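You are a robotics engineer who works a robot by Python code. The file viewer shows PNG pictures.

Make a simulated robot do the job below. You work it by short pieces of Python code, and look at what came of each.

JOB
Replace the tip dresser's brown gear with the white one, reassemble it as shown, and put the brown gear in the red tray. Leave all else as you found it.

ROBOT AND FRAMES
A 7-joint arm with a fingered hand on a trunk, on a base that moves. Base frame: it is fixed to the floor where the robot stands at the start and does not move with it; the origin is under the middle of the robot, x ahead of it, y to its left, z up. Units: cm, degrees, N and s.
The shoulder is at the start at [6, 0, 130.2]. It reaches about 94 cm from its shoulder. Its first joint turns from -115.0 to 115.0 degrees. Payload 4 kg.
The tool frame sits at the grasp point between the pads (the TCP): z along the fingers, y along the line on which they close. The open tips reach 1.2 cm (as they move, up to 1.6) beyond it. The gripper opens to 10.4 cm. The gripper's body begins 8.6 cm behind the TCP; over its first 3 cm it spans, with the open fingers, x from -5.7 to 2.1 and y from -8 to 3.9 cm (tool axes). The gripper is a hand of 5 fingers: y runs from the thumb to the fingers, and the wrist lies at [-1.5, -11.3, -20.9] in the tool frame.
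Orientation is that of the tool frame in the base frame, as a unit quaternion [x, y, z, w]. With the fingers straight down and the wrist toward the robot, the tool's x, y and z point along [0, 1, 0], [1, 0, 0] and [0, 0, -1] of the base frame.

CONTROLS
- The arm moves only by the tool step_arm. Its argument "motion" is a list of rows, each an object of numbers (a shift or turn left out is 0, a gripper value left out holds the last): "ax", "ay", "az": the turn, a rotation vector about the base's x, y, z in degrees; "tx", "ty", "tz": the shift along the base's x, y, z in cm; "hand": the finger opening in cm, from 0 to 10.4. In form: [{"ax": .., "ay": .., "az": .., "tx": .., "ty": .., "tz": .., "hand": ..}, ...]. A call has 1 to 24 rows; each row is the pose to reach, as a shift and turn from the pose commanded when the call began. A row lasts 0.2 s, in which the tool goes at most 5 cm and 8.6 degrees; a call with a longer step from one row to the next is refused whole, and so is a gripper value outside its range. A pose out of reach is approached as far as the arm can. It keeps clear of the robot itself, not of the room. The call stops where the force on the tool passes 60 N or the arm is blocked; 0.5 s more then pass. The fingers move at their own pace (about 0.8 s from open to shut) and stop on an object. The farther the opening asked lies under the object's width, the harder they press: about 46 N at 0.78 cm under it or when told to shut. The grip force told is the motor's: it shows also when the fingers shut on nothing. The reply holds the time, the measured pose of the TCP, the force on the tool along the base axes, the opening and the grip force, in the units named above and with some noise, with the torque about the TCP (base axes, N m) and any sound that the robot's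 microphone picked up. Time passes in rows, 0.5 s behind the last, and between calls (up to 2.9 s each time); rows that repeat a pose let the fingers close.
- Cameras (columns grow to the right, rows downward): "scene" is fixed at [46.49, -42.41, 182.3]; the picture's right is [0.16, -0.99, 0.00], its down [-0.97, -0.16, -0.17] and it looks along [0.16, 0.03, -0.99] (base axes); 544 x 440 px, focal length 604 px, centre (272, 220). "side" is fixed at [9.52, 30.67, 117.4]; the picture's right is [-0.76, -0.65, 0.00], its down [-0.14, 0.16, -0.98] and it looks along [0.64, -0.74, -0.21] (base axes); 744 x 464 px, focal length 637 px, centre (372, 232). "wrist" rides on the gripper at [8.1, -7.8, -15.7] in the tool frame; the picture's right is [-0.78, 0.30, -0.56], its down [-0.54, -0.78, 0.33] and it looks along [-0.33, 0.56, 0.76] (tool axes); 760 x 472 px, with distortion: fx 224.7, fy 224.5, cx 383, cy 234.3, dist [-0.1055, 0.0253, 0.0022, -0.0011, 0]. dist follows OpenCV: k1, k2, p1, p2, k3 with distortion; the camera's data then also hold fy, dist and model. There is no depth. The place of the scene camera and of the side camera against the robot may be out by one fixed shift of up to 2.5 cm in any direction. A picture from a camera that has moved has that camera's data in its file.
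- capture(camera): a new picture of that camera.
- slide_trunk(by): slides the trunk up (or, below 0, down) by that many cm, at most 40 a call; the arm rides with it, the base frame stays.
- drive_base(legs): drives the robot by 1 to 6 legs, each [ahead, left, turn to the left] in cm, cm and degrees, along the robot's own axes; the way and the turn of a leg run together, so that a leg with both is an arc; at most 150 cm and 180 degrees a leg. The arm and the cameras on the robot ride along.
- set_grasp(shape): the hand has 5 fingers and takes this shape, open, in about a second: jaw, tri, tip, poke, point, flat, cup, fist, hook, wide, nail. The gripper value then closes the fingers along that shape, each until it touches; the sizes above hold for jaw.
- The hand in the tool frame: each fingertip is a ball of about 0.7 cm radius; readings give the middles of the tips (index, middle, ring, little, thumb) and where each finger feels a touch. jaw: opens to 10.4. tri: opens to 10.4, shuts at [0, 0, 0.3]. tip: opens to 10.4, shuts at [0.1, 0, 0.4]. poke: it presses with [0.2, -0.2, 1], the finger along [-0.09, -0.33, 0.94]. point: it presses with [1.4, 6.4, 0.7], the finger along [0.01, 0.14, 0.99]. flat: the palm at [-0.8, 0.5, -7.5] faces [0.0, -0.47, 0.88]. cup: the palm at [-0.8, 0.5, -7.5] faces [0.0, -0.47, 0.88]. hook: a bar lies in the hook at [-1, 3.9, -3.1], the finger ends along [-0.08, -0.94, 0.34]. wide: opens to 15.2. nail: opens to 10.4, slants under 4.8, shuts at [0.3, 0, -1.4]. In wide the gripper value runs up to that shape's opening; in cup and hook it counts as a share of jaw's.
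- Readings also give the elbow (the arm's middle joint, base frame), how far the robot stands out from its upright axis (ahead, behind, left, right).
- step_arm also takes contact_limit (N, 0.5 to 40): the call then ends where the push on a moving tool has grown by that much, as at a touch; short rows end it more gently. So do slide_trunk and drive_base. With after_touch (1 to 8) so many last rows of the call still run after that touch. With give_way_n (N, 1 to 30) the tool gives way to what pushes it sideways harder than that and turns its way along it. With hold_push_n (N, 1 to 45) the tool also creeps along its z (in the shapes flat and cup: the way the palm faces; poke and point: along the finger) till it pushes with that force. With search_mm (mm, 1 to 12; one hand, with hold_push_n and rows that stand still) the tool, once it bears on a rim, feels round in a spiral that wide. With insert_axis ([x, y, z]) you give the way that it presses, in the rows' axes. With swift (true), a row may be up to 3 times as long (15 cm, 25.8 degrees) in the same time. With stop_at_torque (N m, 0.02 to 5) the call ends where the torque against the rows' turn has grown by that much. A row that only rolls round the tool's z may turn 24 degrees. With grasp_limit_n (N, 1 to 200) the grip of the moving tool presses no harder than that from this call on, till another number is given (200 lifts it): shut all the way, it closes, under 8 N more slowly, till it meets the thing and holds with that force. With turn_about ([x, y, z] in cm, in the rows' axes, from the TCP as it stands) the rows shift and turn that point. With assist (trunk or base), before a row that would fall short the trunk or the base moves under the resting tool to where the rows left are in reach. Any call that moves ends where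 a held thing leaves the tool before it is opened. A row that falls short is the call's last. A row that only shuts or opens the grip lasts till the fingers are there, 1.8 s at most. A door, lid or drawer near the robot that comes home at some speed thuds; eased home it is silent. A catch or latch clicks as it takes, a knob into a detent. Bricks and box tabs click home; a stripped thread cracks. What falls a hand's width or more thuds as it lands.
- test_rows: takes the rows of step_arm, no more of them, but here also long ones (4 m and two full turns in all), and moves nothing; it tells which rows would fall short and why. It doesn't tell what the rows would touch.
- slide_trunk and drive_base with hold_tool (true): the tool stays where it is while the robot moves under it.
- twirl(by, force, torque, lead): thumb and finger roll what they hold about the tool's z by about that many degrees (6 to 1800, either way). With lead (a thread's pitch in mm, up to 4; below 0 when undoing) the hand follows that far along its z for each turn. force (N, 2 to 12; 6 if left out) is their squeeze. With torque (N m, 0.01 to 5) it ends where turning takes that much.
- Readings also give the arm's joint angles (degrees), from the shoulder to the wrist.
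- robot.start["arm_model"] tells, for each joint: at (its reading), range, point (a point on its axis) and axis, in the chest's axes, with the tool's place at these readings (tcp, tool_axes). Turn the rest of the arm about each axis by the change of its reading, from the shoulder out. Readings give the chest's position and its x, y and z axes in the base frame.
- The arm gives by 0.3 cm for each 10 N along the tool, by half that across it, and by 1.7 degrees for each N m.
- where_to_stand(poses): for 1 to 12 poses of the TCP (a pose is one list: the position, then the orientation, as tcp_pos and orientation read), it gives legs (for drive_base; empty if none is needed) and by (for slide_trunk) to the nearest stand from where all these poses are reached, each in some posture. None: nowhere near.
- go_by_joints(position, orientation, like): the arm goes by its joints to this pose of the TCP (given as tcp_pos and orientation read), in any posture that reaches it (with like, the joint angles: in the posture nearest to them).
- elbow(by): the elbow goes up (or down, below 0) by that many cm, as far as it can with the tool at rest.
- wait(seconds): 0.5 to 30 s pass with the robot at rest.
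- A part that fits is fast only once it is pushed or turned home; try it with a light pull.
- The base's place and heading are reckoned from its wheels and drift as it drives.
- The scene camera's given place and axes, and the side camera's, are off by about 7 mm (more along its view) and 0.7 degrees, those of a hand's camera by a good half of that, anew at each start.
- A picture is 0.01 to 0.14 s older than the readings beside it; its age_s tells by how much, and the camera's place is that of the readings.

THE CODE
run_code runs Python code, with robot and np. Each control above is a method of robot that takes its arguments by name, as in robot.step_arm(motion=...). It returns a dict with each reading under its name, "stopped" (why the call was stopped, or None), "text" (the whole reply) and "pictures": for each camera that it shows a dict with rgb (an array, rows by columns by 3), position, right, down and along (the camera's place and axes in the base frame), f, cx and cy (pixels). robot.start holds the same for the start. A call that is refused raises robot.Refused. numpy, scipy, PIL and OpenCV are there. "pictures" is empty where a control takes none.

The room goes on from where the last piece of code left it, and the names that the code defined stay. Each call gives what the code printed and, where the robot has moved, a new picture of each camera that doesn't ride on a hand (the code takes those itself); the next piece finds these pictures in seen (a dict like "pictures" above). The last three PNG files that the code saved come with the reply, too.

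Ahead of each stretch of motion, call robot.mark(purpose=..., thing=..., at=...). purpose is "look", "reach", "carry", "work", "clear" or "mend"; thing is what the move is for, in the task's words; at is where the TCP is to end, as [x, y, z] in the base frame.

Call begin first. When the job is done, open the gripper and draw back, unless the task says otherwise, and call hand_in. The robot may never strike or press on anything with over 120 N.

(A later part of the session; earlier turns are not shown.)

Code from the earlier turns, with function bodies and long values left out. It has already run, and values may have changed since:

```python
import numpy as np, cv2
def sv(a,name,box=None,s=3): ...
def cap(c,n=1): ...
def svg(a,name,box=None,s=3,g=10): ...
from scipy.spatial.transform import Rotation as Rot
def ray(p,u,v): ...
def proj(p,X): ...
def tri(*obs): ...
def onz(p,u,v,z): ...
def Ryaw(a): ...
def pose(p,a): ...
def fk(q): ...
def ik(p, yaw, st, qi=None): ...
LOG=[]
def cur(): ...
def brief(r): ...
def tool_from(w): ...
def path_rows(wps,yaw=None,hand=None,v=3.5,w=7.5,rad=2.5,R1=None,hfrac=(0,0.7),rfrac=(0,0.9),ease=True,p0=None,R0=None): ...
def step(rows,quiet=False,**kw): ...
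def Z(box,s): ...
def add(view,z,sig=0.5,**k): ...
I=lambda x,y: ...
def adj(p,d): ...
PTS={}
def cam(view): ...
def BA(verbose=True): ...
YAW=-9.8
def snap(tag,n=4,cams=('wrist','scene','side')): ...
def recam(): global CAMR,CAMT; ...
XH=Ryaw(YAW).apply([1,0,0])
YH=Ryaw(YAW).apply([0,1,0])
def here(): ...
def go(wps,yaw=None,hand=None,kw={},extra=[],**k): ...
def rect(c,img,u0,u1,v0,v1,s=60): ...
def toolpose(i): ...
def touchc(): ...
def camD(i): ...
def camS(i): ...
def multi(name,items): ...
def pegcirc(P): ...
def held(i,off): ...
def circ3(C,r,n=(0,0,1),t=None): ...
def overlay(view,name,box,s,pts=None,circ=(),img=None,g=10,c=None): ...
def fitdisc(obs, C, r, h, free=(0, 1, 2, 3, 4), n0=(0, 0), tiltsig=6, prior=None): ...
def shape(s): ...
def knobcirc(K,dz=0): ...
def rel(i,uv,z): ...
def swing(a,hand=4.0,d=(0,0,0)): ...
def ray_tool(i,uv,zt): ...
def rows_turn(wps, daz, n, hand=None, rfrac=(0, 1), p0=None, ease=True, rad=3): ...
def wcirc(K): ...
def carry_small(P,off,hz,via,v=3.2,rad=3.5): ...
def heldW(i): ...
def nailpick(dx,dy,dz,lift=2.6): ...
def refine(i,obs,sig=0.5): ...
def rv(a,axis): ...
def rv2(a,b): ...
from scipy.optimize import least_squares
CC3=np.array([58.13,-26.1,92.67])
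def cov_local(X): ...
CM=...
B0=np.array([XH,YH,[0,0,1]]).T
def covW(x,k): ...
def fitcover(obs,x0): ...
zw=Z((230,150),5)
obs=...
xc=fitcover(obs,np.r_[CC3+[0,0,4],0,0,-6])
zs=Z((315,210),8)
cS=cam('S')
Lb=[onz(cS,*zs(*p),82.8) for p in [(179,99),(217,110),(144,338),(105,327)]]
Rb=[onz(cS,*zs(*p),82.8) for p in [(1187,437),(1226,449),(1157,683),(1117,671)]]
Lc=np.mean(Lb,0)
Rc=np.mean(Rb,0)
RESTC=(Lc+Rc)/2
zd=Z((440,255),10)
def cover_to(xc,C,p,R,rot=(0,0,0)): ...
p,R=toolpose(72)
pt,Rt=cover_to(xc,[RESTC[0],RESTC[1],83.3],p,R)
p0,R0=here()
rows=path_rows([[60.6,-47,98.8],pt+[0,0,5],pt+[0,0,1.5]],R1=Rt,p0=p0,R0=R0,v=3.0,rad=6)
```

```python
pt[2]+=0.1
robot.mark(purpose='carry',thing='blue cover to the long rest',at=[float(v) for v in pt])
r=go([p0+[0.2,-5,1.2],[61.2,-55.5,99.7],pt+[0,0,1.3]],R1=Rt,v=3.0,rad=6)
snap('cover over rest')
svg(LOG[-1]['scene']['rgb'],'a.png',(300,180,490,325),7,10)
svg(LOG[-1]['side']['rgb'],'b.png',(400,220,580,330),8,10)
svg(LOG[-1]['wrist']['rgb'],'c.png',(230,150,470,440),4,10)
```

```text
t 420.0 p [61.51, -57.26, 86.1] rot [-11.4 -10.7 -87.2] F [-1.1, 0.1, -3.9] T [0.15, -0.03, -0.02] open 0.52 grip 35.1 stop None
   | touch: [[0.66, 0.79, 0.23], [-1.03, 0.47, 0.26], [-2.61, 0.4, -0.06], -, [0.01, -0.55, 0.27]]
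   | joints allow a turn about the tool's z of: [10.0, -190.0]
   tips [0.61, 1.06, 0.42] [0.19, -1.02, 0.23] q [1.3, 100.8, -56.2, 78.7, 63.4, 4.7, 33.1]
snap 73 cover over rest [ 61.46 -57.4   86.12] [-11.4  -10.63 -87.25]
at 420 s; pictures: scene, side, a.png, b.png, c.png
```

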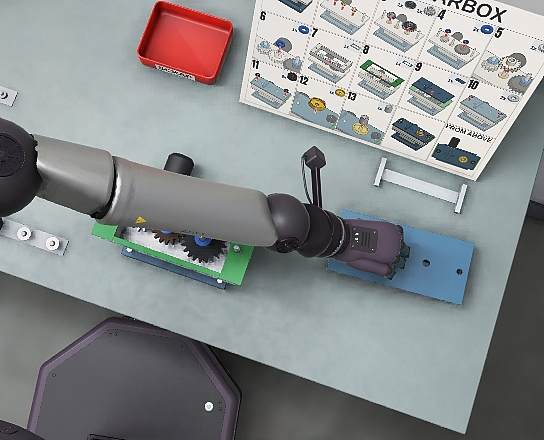

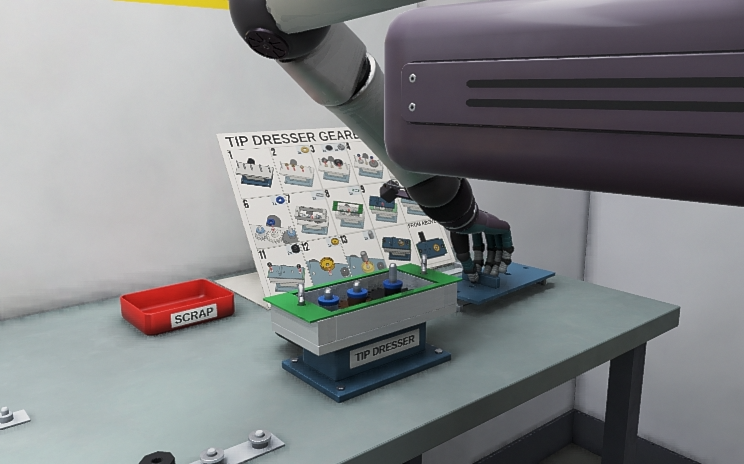

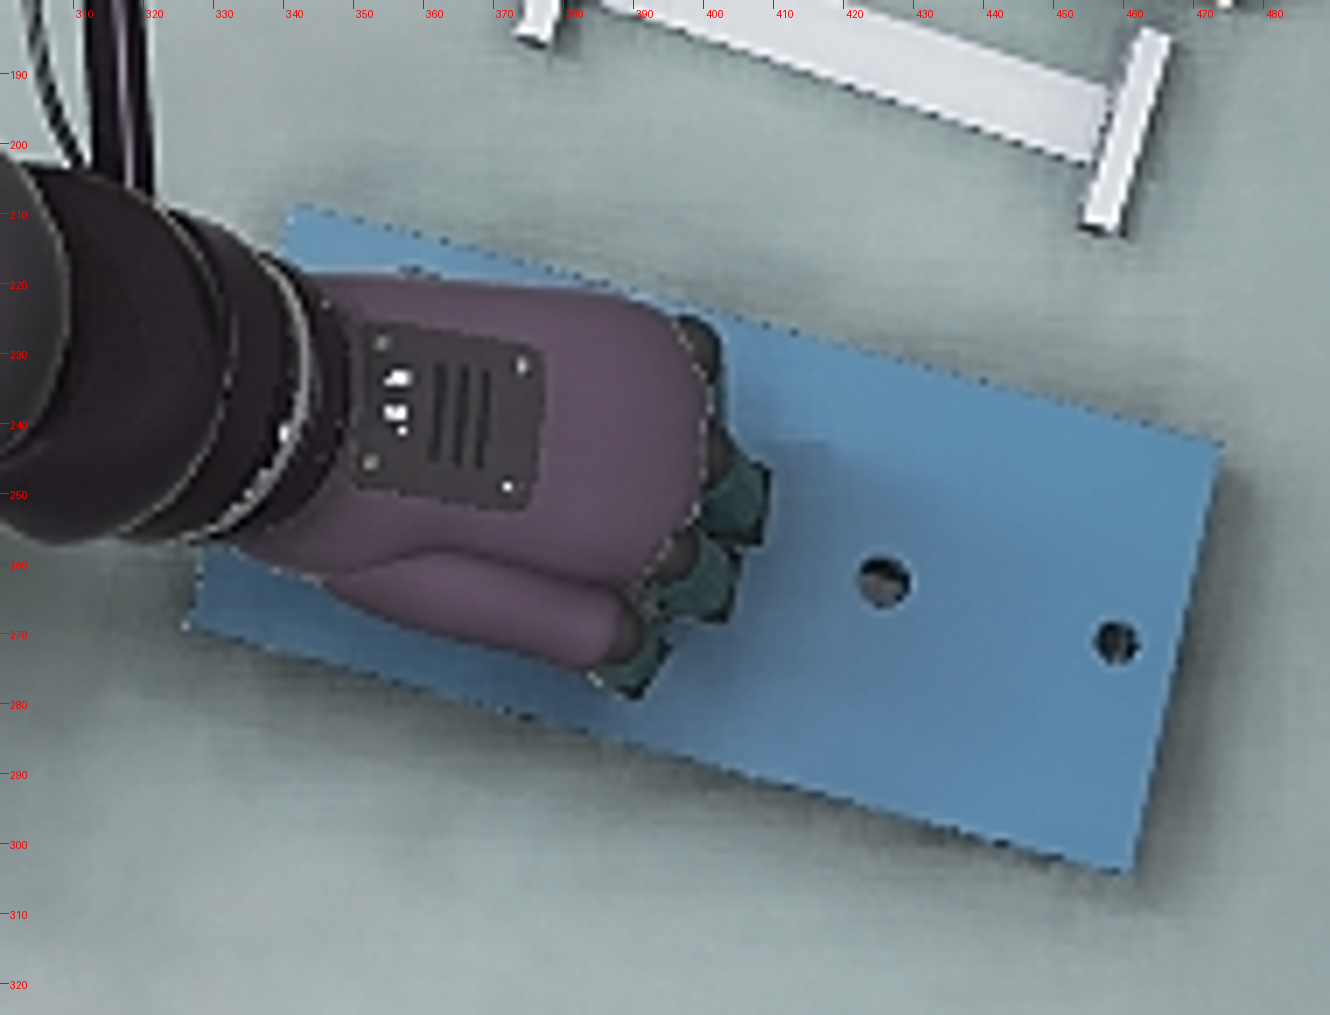

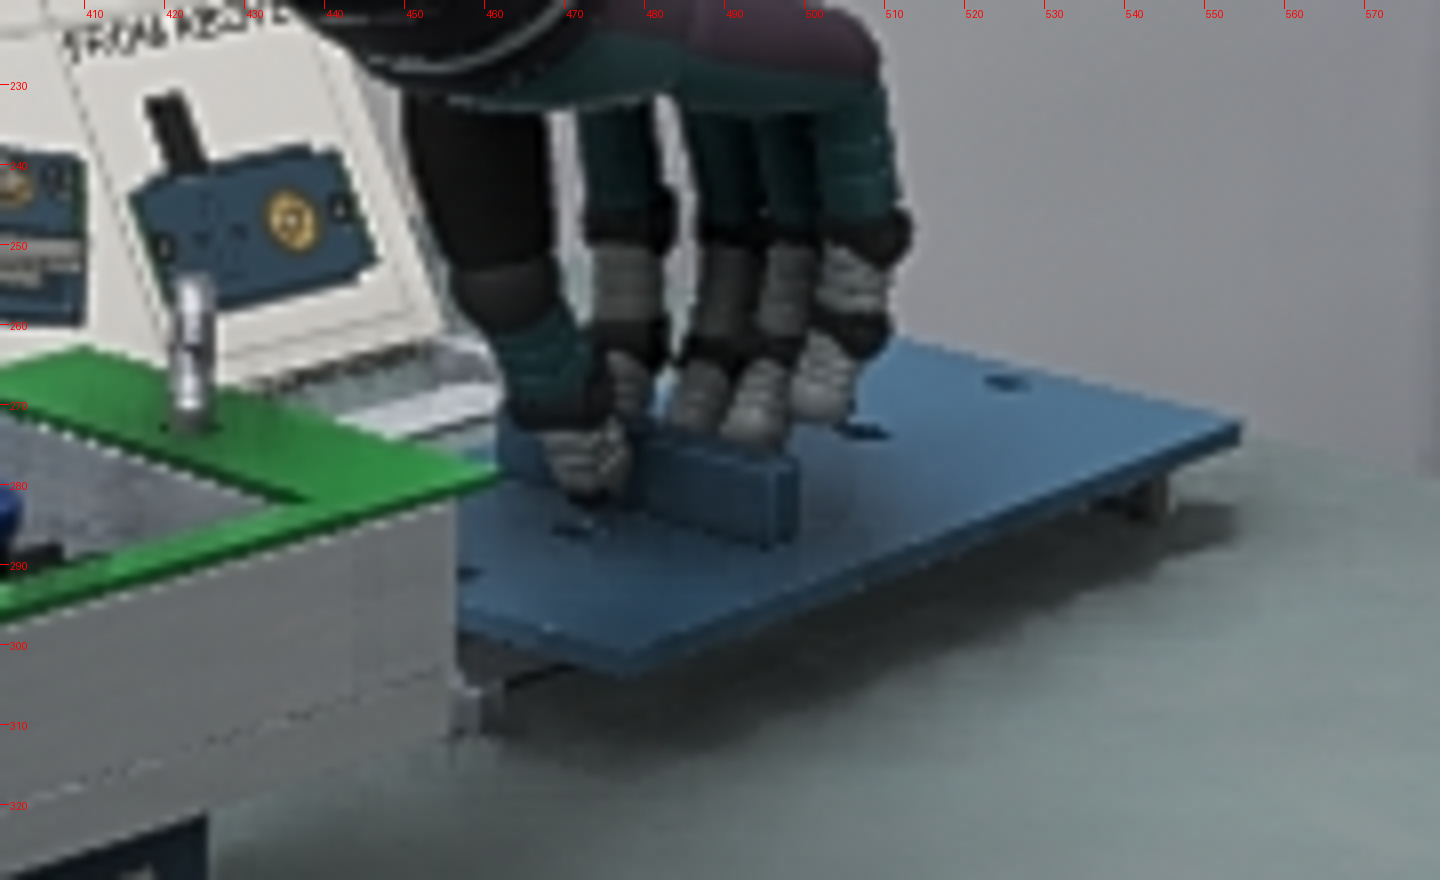

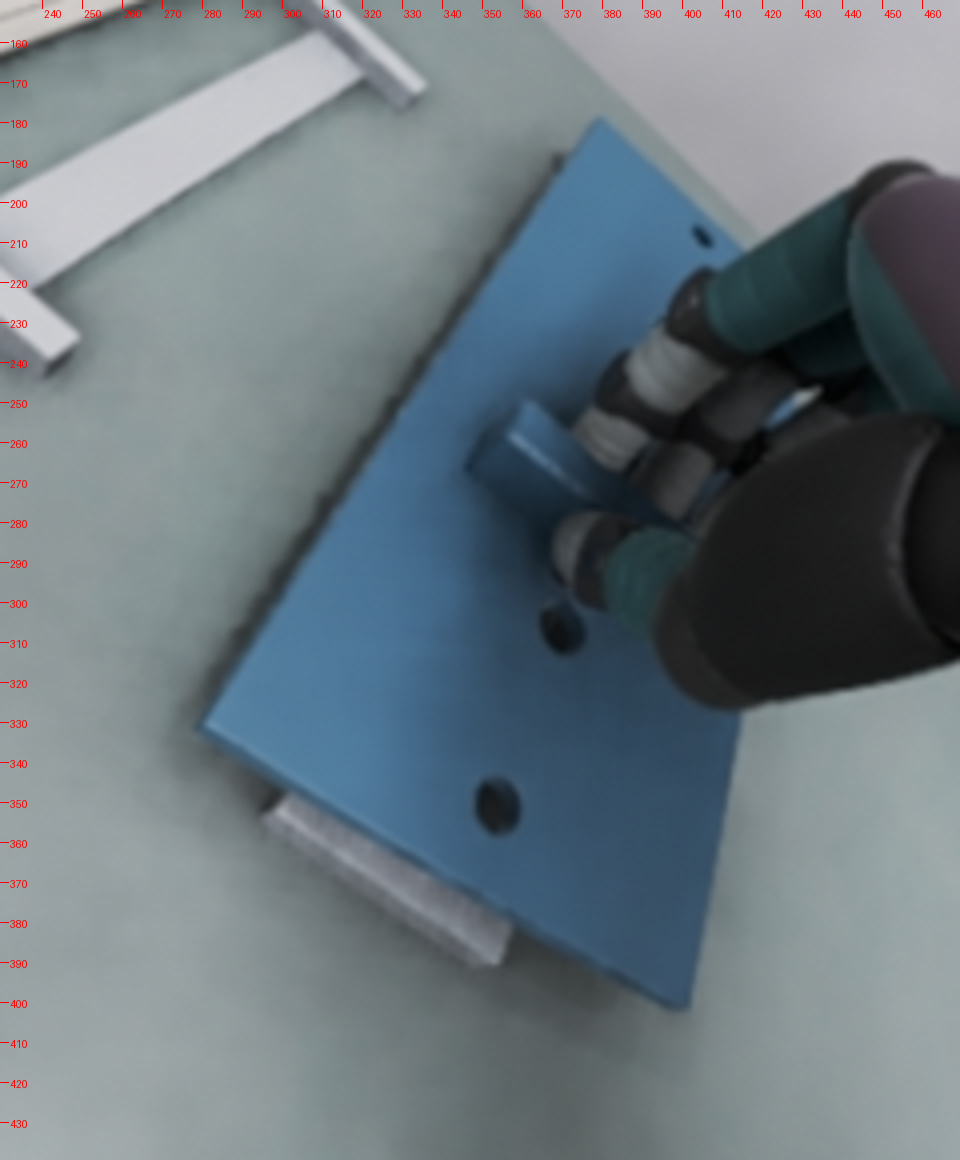

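```python
zs=Z((300,180),7);zd=Z((400,220),8);zw=Z((230,150),4)
i=73
obs=[(camS(i),'BL',zs(293,203),1),(camS(i),'BR',zs(1225,445),1),(camS(i),'FR',zs(1130,874),1),(camS(i),'FL',zs(184,624),1),(camS(i),'h3',zs(884,582),1),(camS(i),'hR',zs(1117,642),1),
(camD(i),'FL',zd(625,656),1),(camD(i),'FR',zd(1243,422),1),(camD(i),'hR',zd(1007,382),.7),(camD(i),'h3',zd(862,432),.7),
(cam(i),'BL',zw(204,722),.5),(cam(i),'BR',zw(600,117),.5),(cam(i),'FL',zw(688,1008),.5),(cam(i),'hL',zw(498,805),.3),(cam(i),'h1',zw(562,628),.3)]
xc=fitcover(obs,np.r_[RESTC+[0,0,2],0,0,0])
d=xc[:3]-RESTC;print(d@XH,d@YH,d[2])
p,R=toolpose(i);print('cover in tool',R.inv().apply(xc[:3]-p),np.degrees((R.inv()*Rot.from_rotvec(np.radians(xc[3:]))).as_rotvec()))
```

```text
cover [ 60.47 -61.04  84.62] rot about XH,YH,z [-1.4  0.2  4.1] res [ 0.3 -0.3  0.1 -0.2  0.2  0.1  0.6  0.1 -0.2  0.1  0.3 -0.2  0.  -0.5  0.2  0.2  0.1  0.1  0.5  0.1  0.1  0.5 -0.  -0.2 -0.6  0.6 -0.1  0.1 -0.1
  0.3]
-0.09197977198232164 0.18795980001956888 1.8180514908335823
cover in tool [-1.1   3.12  2.35] [-165.94    2.37    3.55]
at 420 s; pictures: none, as the robot has not moved
```

```python
p,R=toolpose(73)
pt,Rt=cover_to(xc,[RESTC[0],RESTC[1],83.3],p,R)
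d=pt-p;a=np.degrees((Rt*R.inv()).as_rotvec());print(d,a)
rows=[dict(tx=d[0]*f,ty=d[1]*f,tz=d[2]*g,ax=a[0]*f,ay=a[1]*f,az=a[2]*f) for f,g in [(.4,.2),(.8,.45),(1,.7),(1,.9),(1,1.05),(1,1.2),(1,1.35)]]
r=step(rows,contact_limit=3.5)
snap('cover down')
svg(LOG[-1]['scene']['rgb'],'a.png',(300,180,490,325),5,10)
svg(LOG[-1]['side']['rgb'],'b.png',(400,220,580,330),7,10)
svg(LOG[-1]['wrist']['rgb'],'c.png',(230,150,470,440),3,10)
```

```text
[ 0.13  0.04 -1.34] [ 0.04  1.46 -4.09]
t 421.8 p [61.54, -57.16, 85.17] rot [-13.1  -9.  -91. ] F [-0.2, 0.0, -2.0] T [0.15, -0.05, 0.01] open 0.53 grip 34.6 stop stopped in row 6: the force on the tool changed by as much as was asked; the commanded pose now lies on the row's line, as far along as the tool got
   | touch: [[0.61, 0.73, 0.27], [-1.11, 0.62, 0.28], [-2.64, 0.52, 0.04], -, [-0.13, -0.6, 0.35]]
   | joints allow a turn about the tool's z of: [0.0, 0.0]
   | stopped in row 6: the force on the tool changed by as much as was asked; the commanded pose now lies on the row's line, as far along as the tool got
   tips [0.61, 1.06, 0.42] [-0.05, -0.95, 0.17] q [-3.0, 110.7, -67.6, 74.2, 65.7, 17.8, 44.8]
snap 74 cover down [ 61.58 -57.4   85.15] [-13.13  -8.92 -90.94]
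at 422 s; pictures: scene, side, a.png, b.png, c.png
```

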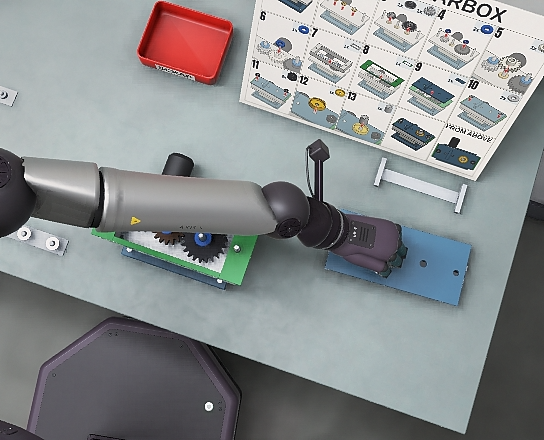

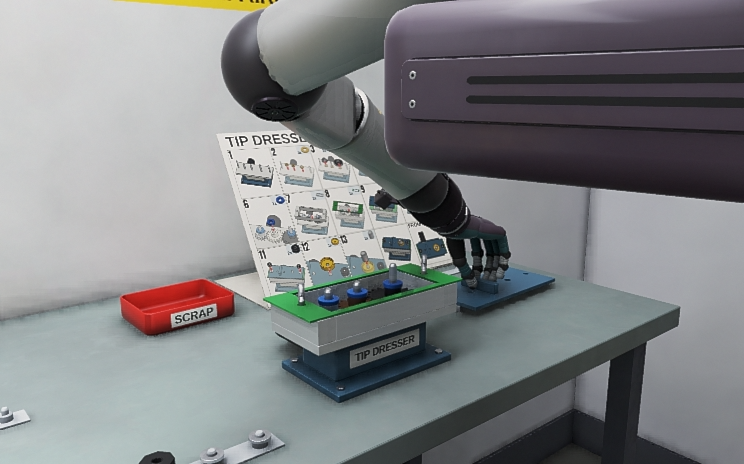

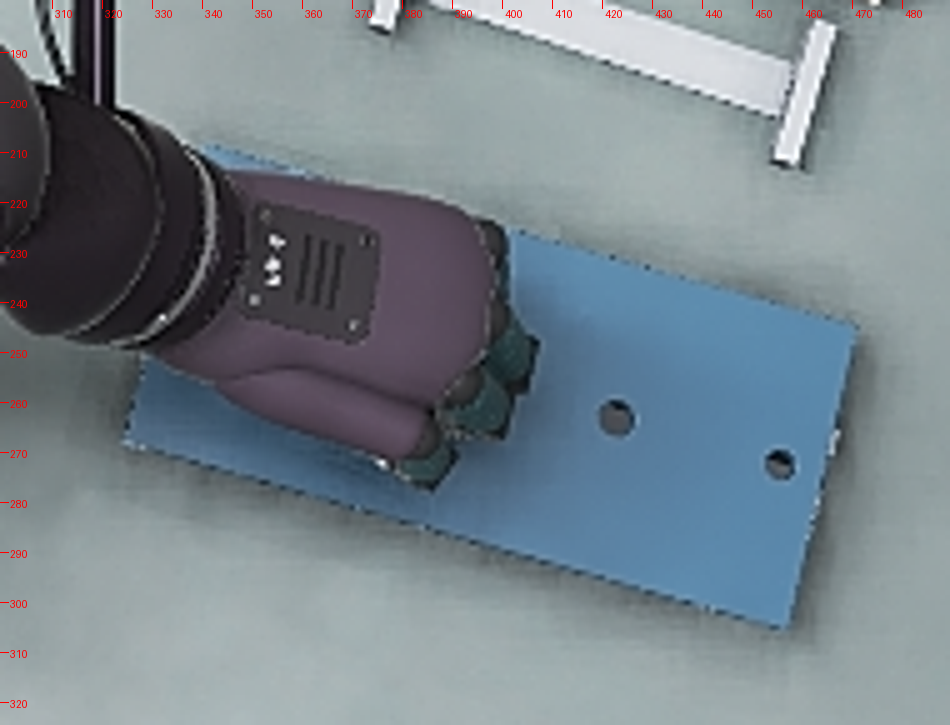

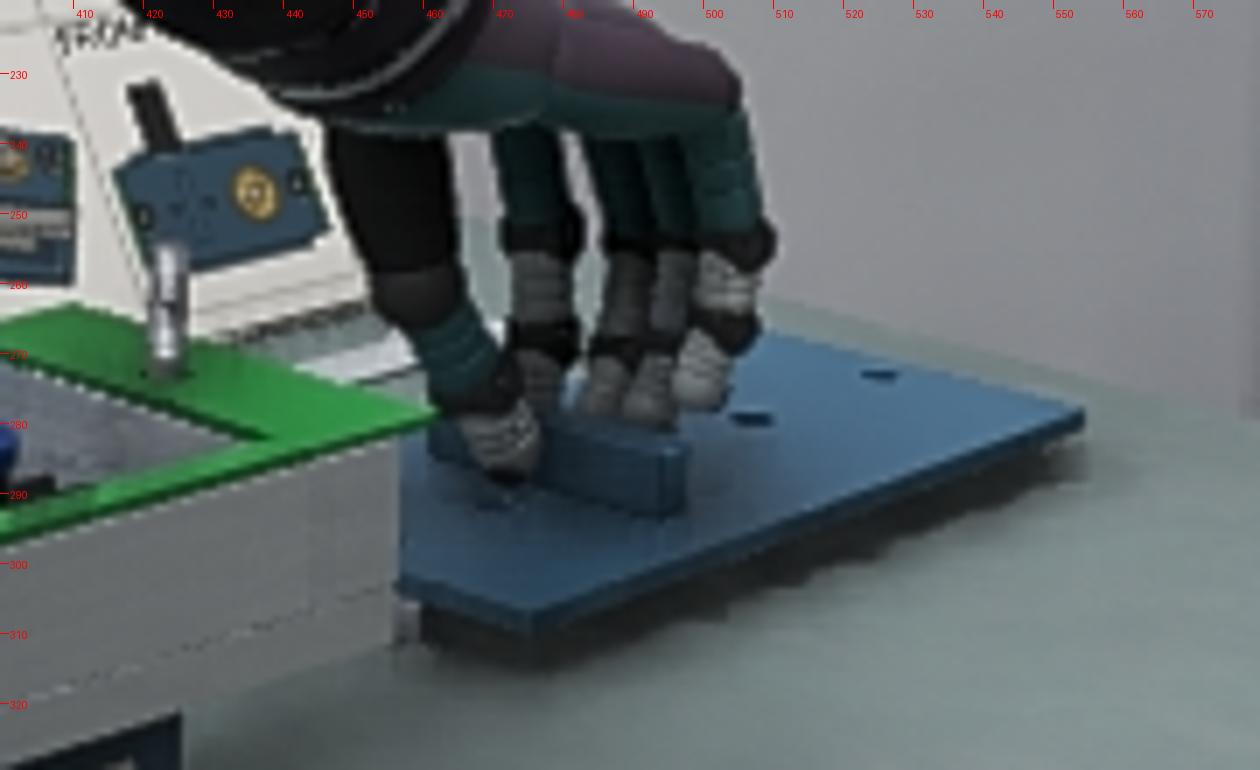

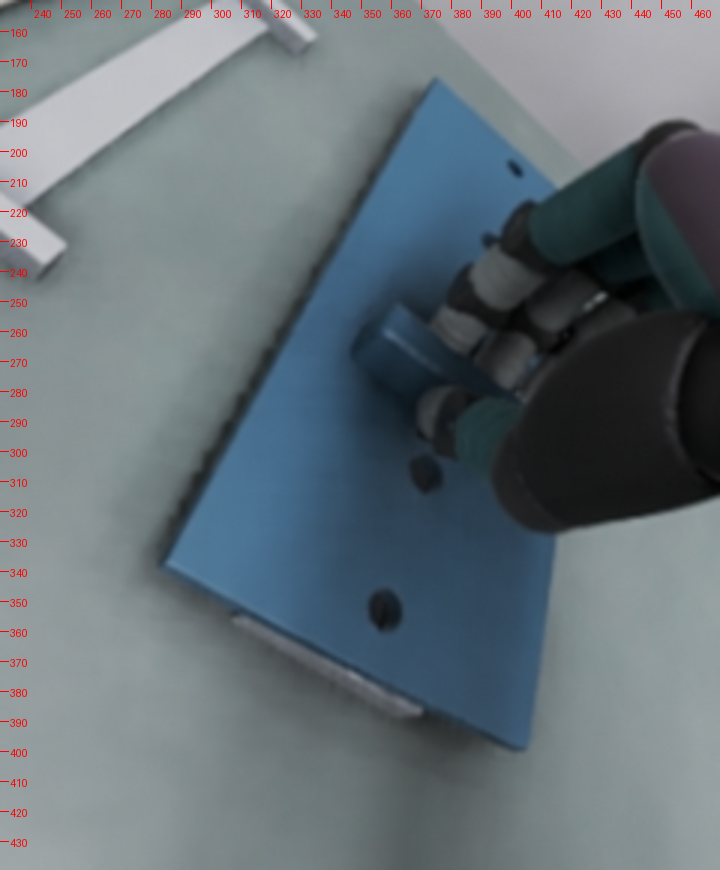

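```python
r=step([dict(tz=-0.12),dict(tz=-0.25),dict(tz=-0.25,hand=1.0),dict(tz=-0.25,hand=1.8)],quiet=False)
snap('cover released')
robot.mark(purpose='clear',thing='blue cover on the long rest',at=[61.5,-55,92])
p,R=here()
r=go([p+[0,0.3,2.5],p+[0,1.5,7]],R1=R,hand=3.5,v=3,hfrac=(0.1,0.9))
snap('cover on rest')
svg(LOG[-1]['scene']['rgb'],'a.png',(300,180,490,325),5,10)
svg(LOG[-1]['side']['rgb'],'b.png',(250,230,480,350),6,10)
svg(LOG[-1]['wrist']['rgb'],'c.png',None,2,20)
for i in range(len(LOG)):
    if LOG[i]['r'].get('shape')=='tri' : print(i,LOG[i]['tag'],LOG[i]['r']['opening'],LOG[i]['r']['fingertips'])
```

```text
t 423.9 p [61.49, -57.41, 85.26] rot [-13.4  -9.1 -91. ] F [0.0, -2.1, 6.3] T [0.1, -0.04, -0.03] open 1.81 grip 0.0 stop None
   | mean force: [0.27, -0.31, 4.5]
   | touch: [-, -, -, -, [0.28, -1.88, 1.18]]
   | joints allow a turn about the tool's z of: [0.0, 0.0]
   tips [0.5, 1.6, 0.43] [0.03, -1.45, 0.26] q [-2.7, 110.7, -67.7, 74.1, 65.7, 17.6, 44.8]
snap 75 cover released [ 61.62 -57.49  85.21] [-13.17  -9.16 -90.9 ]
t 425.3 p [61.47, -55.54, 91.8] rot [-13.3  -9.  -91. ] F [0.0, 0.7, 0.0] T [-0.04, -0.04, -0.03] open 3.27 grip 0.0 stop None
   | joints allow a turn about the tool's z of: [130.0, 0.0]
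   tips [0.58, 2.37, 0.41] [-0.03, -2.65, 0.36] q [-5.8, 99.4, -64.5, 84.3, 64.4, 15.9, 36.3]
snap 76 cover on rest [ 61.36 -55.76  91.81] [-13.16  -8.87 -90.82]
6 tri 9.33 [[0.65, 5.57, 0.43], [-1.07, 4.92, 0.46], [-2.37, -0.62, -5.91], [-3.58, -0.78, -6.48], [0.17, -5.26, 0.39]]
7 trigrip 1.83 [[0.79, 1.14, 0.26], [-0.87, 1.86, 0.28], [-2.53, -0.79, -6.18], [-3.58, -0.75, -6.74], [0.1, -1.46, 0.2]]
8 trigrip2 1.8 [[1.04, 1.63, 0.33], [-0.86, 1.64, 0.44], [-2.54, -0.65, -6.4], [-3.61, -0.68, -6.92], [0.1, -1.51, 0.18]]
9 tripull 1.68 [[1.04, 1.63, 0.33], [-0.83, 1.67, 0.4], [-2.54, -0.38, -6.59], [-3.68, -0.55, -7.11], [0.18, -1.46, 0.2]]
10 tripull2 1.45 [[1.0, 1.03, 0.19], [-1.01, 1.93, 0.41], [-2.54, -0.38, -6.59], [-3.68, -0.55, -7.11], [0.25, -0.89, 0.0]]
11 trigrip3 1.72 [[0.9, 1.59, 0.46], [-0.98, 1.52, 0.27], [-2.51, -0.63, -6.31], [-3.56, -0.7, -6.86], [0.09, -1.62, 0.21]]
12 twist 1.52 [[0.99, 1.62, 0.51], [-0.91, 1.42, 0.29], [-2.45, -0.49, -6.61], [-3.67, -0.55, -7.04], [-0.04, -1.52, 0.28]]
13 pull5 1.54 [[0.92, 1.63, 0.45], [-0.98, 1.36, 0.3], [-2.45, -0.49, -6.61], [-3.67, -0.55, -7.04], [-0.02, -1.55, 0.2]]
14 overpegs 1.48 [[0.99, 1.37, 0.49], [-0.9, 1.41, 0.33], [-2.45, -0.49, -6.61], [-3.67, -0.55, -7.04], [-0.02, -1.55, 0.2]]
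15 hover6 1.54 [[0.91, 1.55, 0.42], [-0.9, 1.41, 0.33], [-2.45, -0.49, -6.61], [-3.67, -0.55, -7.04], [0.12, -1.53, 0.21]]
16 seat6 1.53 [[0.79, 1.5, 0.47], [-1.04, 1.29, 0.35], [-2.45, -0.49, -6.61], [-3.67, -0.55, -7.04], [0.07, -1.58, 0.22]]
17 cutparked 3.64 [[0.88, 2.59, 0.49], [-0.92, 2.61, 0.45], [-2.51, -0.69, -5.54], [-3.54, -0.79, -6.18], [0.02, -2.69, 0.28]]
18 overdish 6.53 [[0.9, 4.01, 0.42], [-0.9, 4.08, 0.38], [-2.51, -0.69, -5.54], [-3.54, -0.79, -6.18], [0.05, -4.04, 0.29]]
19 dishgrip 3.75 [[0.82, 2.63, 0.4], [-0.82, 2.79, 0.44], [-2.52, -0.66, -6.4], [-3.63, -0.81, -6.92], [0.18, -2.6, 0.28]]
20 dishlift 3.74 [[0.77, 2.55, 0.4], [-0.82, 2.79, 0.44], [-2.51, -0.68, -5.75], [-3.61, -0.75, -6.45], [0.0, -2.69, 0.3]]
21 hover5 3.74 [[0.77, 2.55, 0.4], [-0.82, 2.79, 0.44], [-2.51, -0.68, -5.75], [-3.61, -0.75, -6.45], [0.0, -2.69, 0.3]]
22 seat5 3.76 [[0.77, 2.55, 0.4], [-0.82, 2.79, 0.44], [-2.51, -0.68, -5.75], [-3.61, -0.75, -6.45], [0.0, -2.69, 0.3]]
23 dishparked 6.4 [[0.87, 3.89, 0.42], [-0.87, 3.85, 0.43], [-2.53, -0.73, -5.49], [-3.56, -0.79, -6.16], [0.08, -3.92, 0.25]]
at 425 s; pictures: scene, side, a.png, b.png, c.png
```

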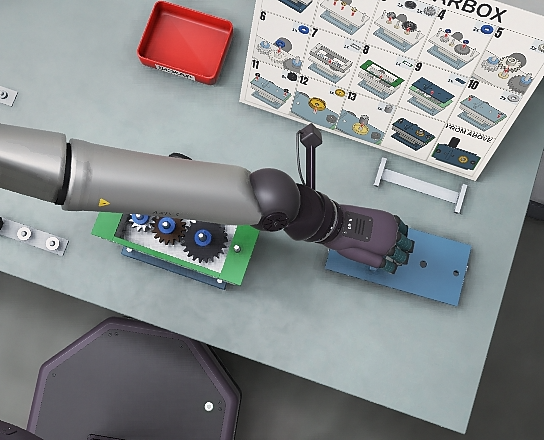

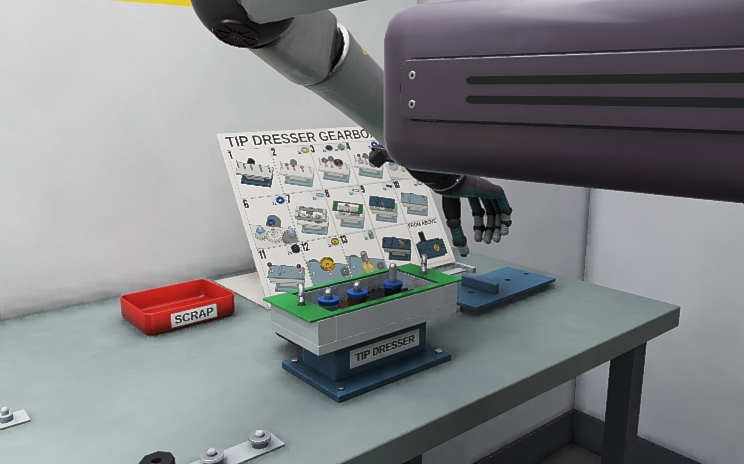

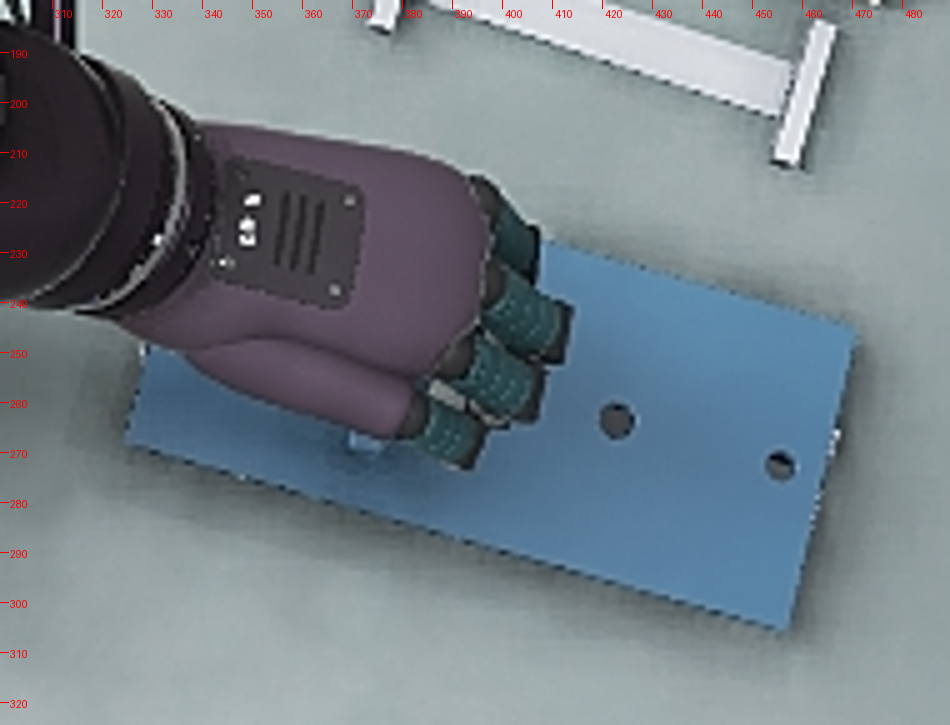

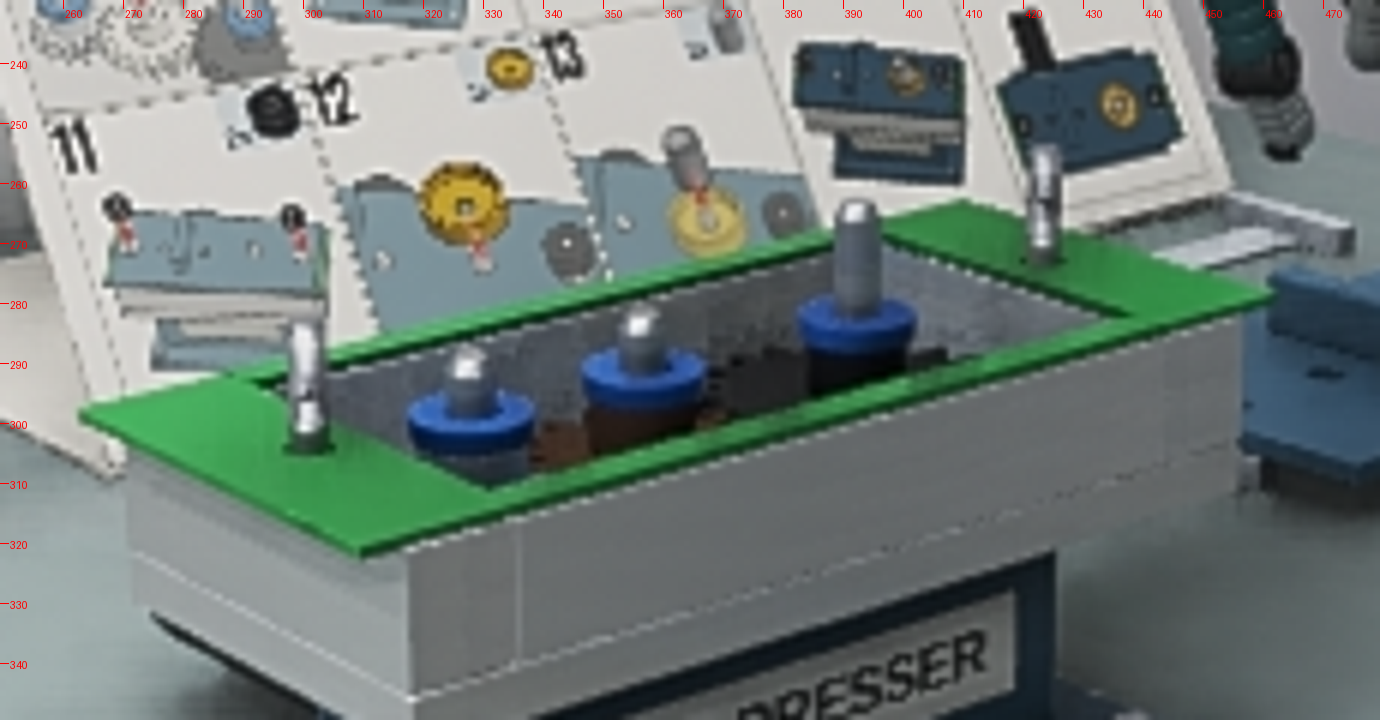

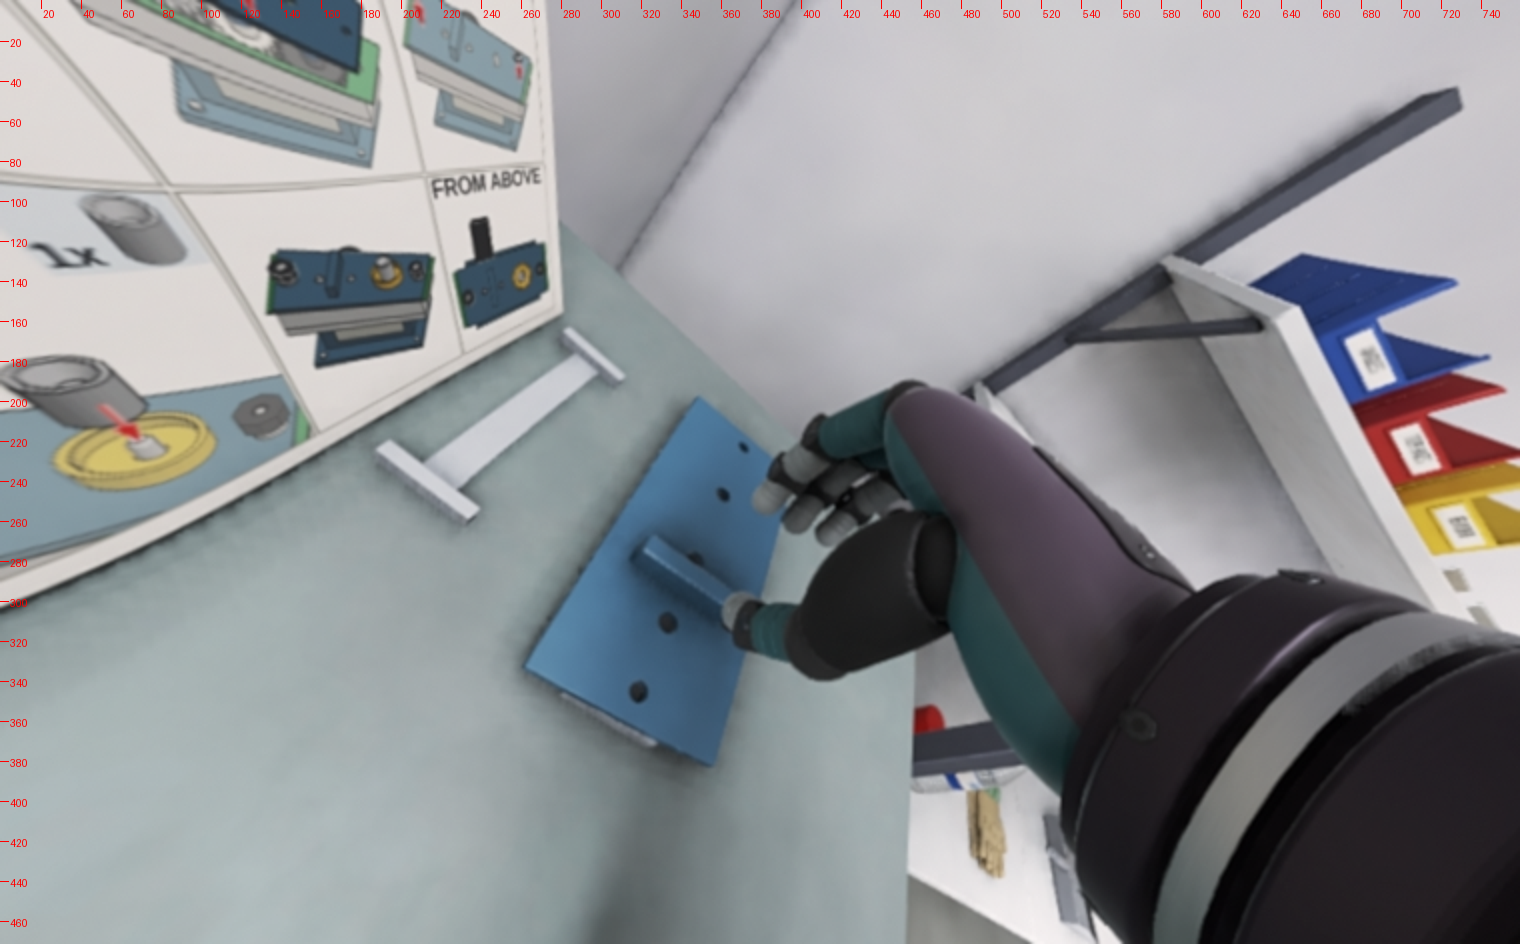

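```python
S1=np.array([59.13,-20.27,93.1]);S2=np.array([58.37,-24.49,93.15]);S3_=np.array([57.37,-30.12,94.3])
cs=[]
for s in (S1,S2,S3_):
    cs+=[([s[0],s[1],91.95],1.2),([s[0],s[1],91.45],1.2)]
overlay(None,'a.png',(115,200,245,280),10,{'s1':S1,'s2':S2,'s3':S3_},cs[::2],c=camS(76))
overlay(None,'b.png',(305,255,415,320),12,{'s1':S1,'s2':S2,'s3':S3_},cs,c=camD(76))
svg(LOG[76]['scene']['rgb'],'c.png',(115,200,245,280),10,10)
```

```text
at 425 s; pictures: a.png, b.png, c.png
```

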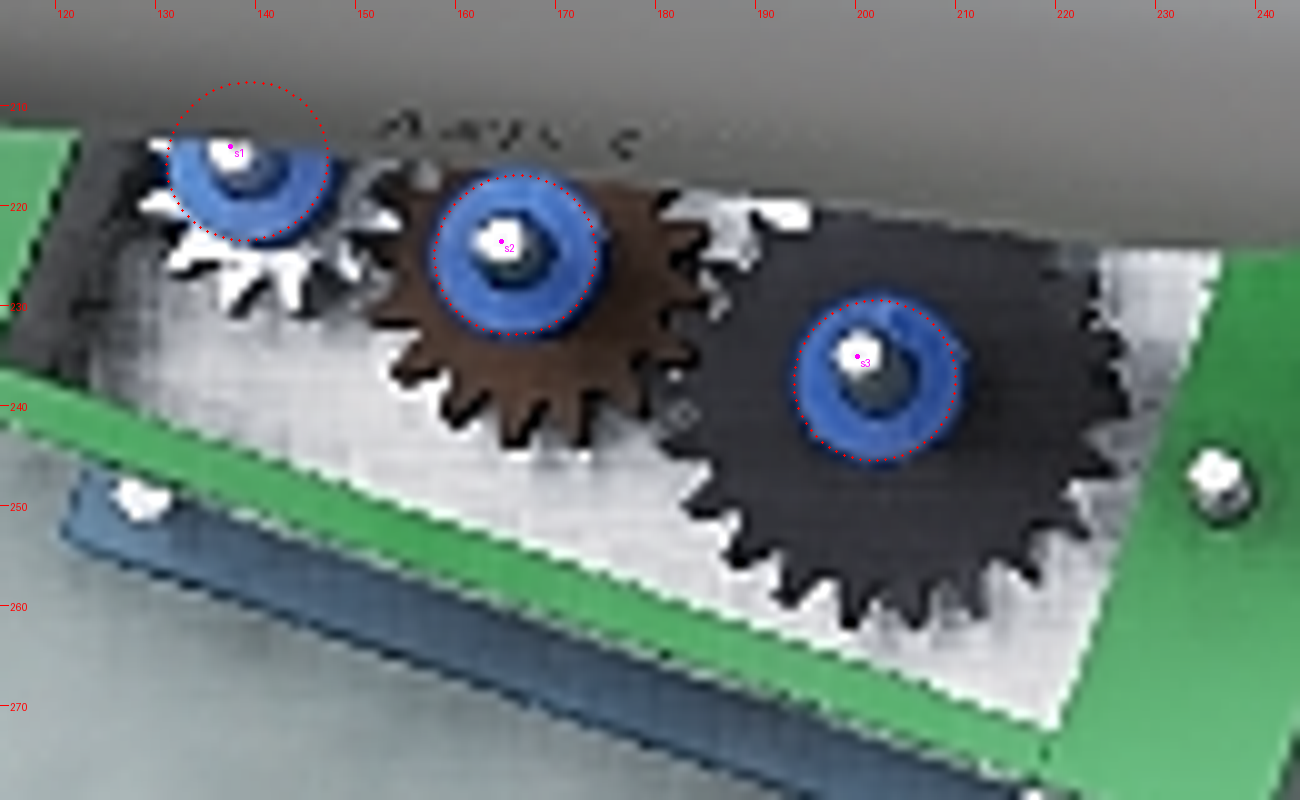

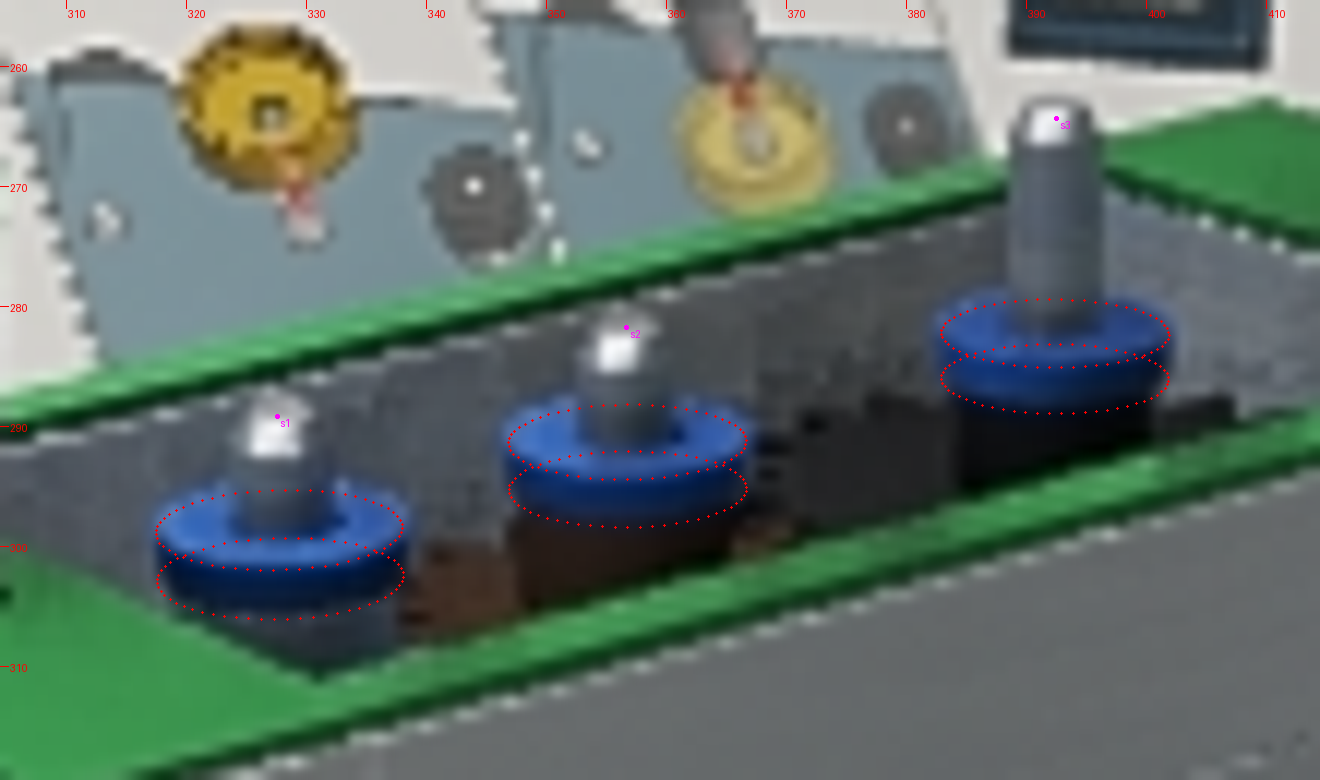

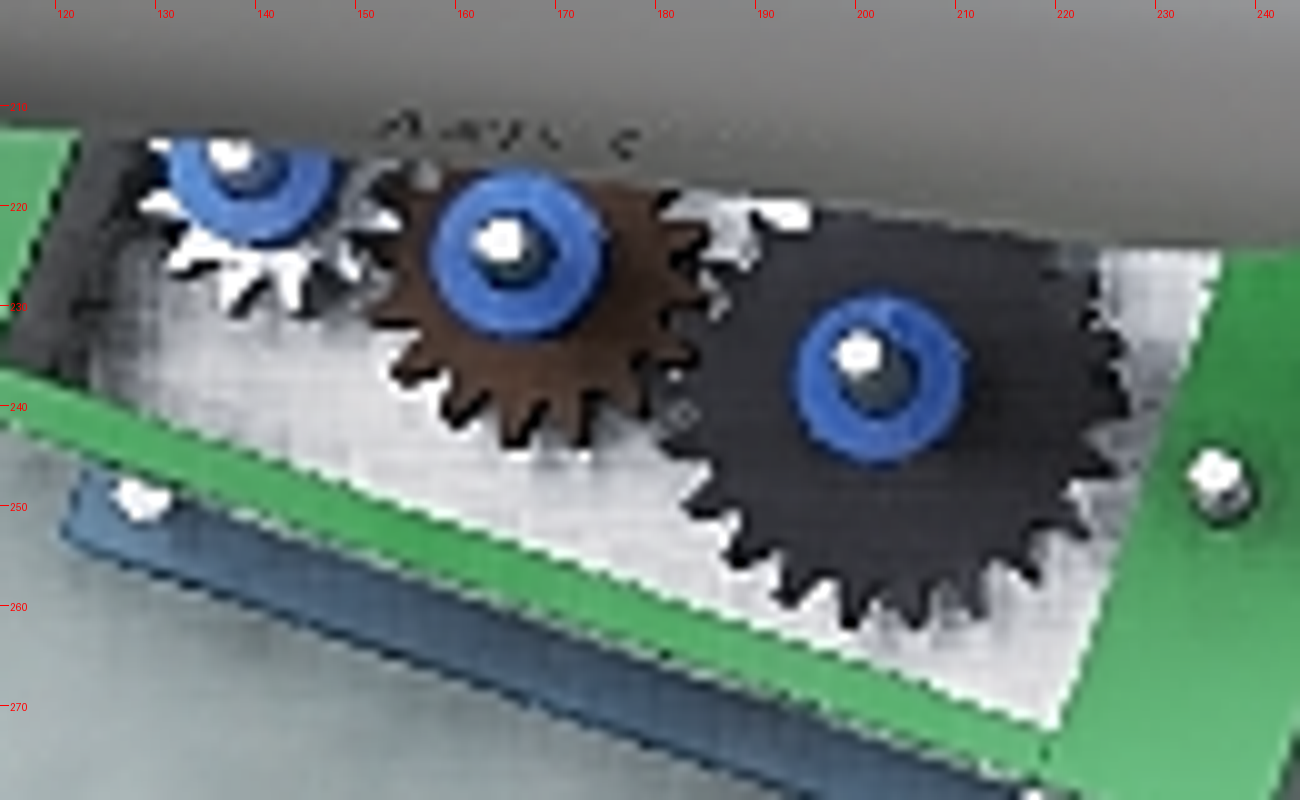

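```python
SP=np.array([58.35,-24.51,92.0])
offS=np.array([0.03,0.1,0])
tS=SP-Ryaw(YAW).apply(offS);tS[2]=92.08
robot.mark(purpose='reach',thing='blue spacer on the middle shaft',at=[float(v) for v in tS])
p0,R0=here()
wps=[p0+[-0.5,4,7],[tS[0],-29,100],tS+[0,0,3.0]]
rows=path_rows(wps,YAW,4.0,p0=p0,R0=R0,rad=5,rfrac=(0,0.85))
print(len(rows),robot.test_rows(motion=rows)['text'])
shape('tri')
r=go(wps,YAW,4.0,rad=5,rfrac=(0,0.85))
snap('over spacer')
i=len(LOG)-1
cs=[([s[0],s[1],92.0],1.25) for s in (S1,SP,S3_)]
multi('a.png',[(cam(i),SP,75,7,{'s1':S1,'s2':S2,'s3':S3_},cs)])
multi('b.png',[(camD(i),SP,50,9,{'s1':S1,'s2':S2,'s3':S3_},cs),(camS(i),SP,50,9,{},cs)])
```

```text
17 every row is in reach
fingertips at the last pose, as now bent (base frame): [[60.8, -24.4, 94.7], [60.5, -26.1, 94.7], [60.3, -27.8, 95.1], [60.2, -29.3, 96.3], [55.8, -24.2, 94.8]]
t 430.8 p [58.3, -24.43, 95.06] rot [ 0.4 -0.1 -9.8] F [0.1, 0.3, 0.5] T [0.02, -0.02, -0.03] open 3.8 grip 0.1 stop None
   | joints allow a turn about the tool's z of: [350.0, -330.0]
   tips [0.8, 2.54, 0.33] [-0.08, -2.69, 0.23] q [27.2, 54.2, 0.3, 127.8, -16.5, -38.9, -0.7]
snap 77 over spacer [ 58.36 -24.59  95.15] [ 0.31 -0.01 -9.86]
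at 431 s; pictures: scene, side, a.png, b.png
```

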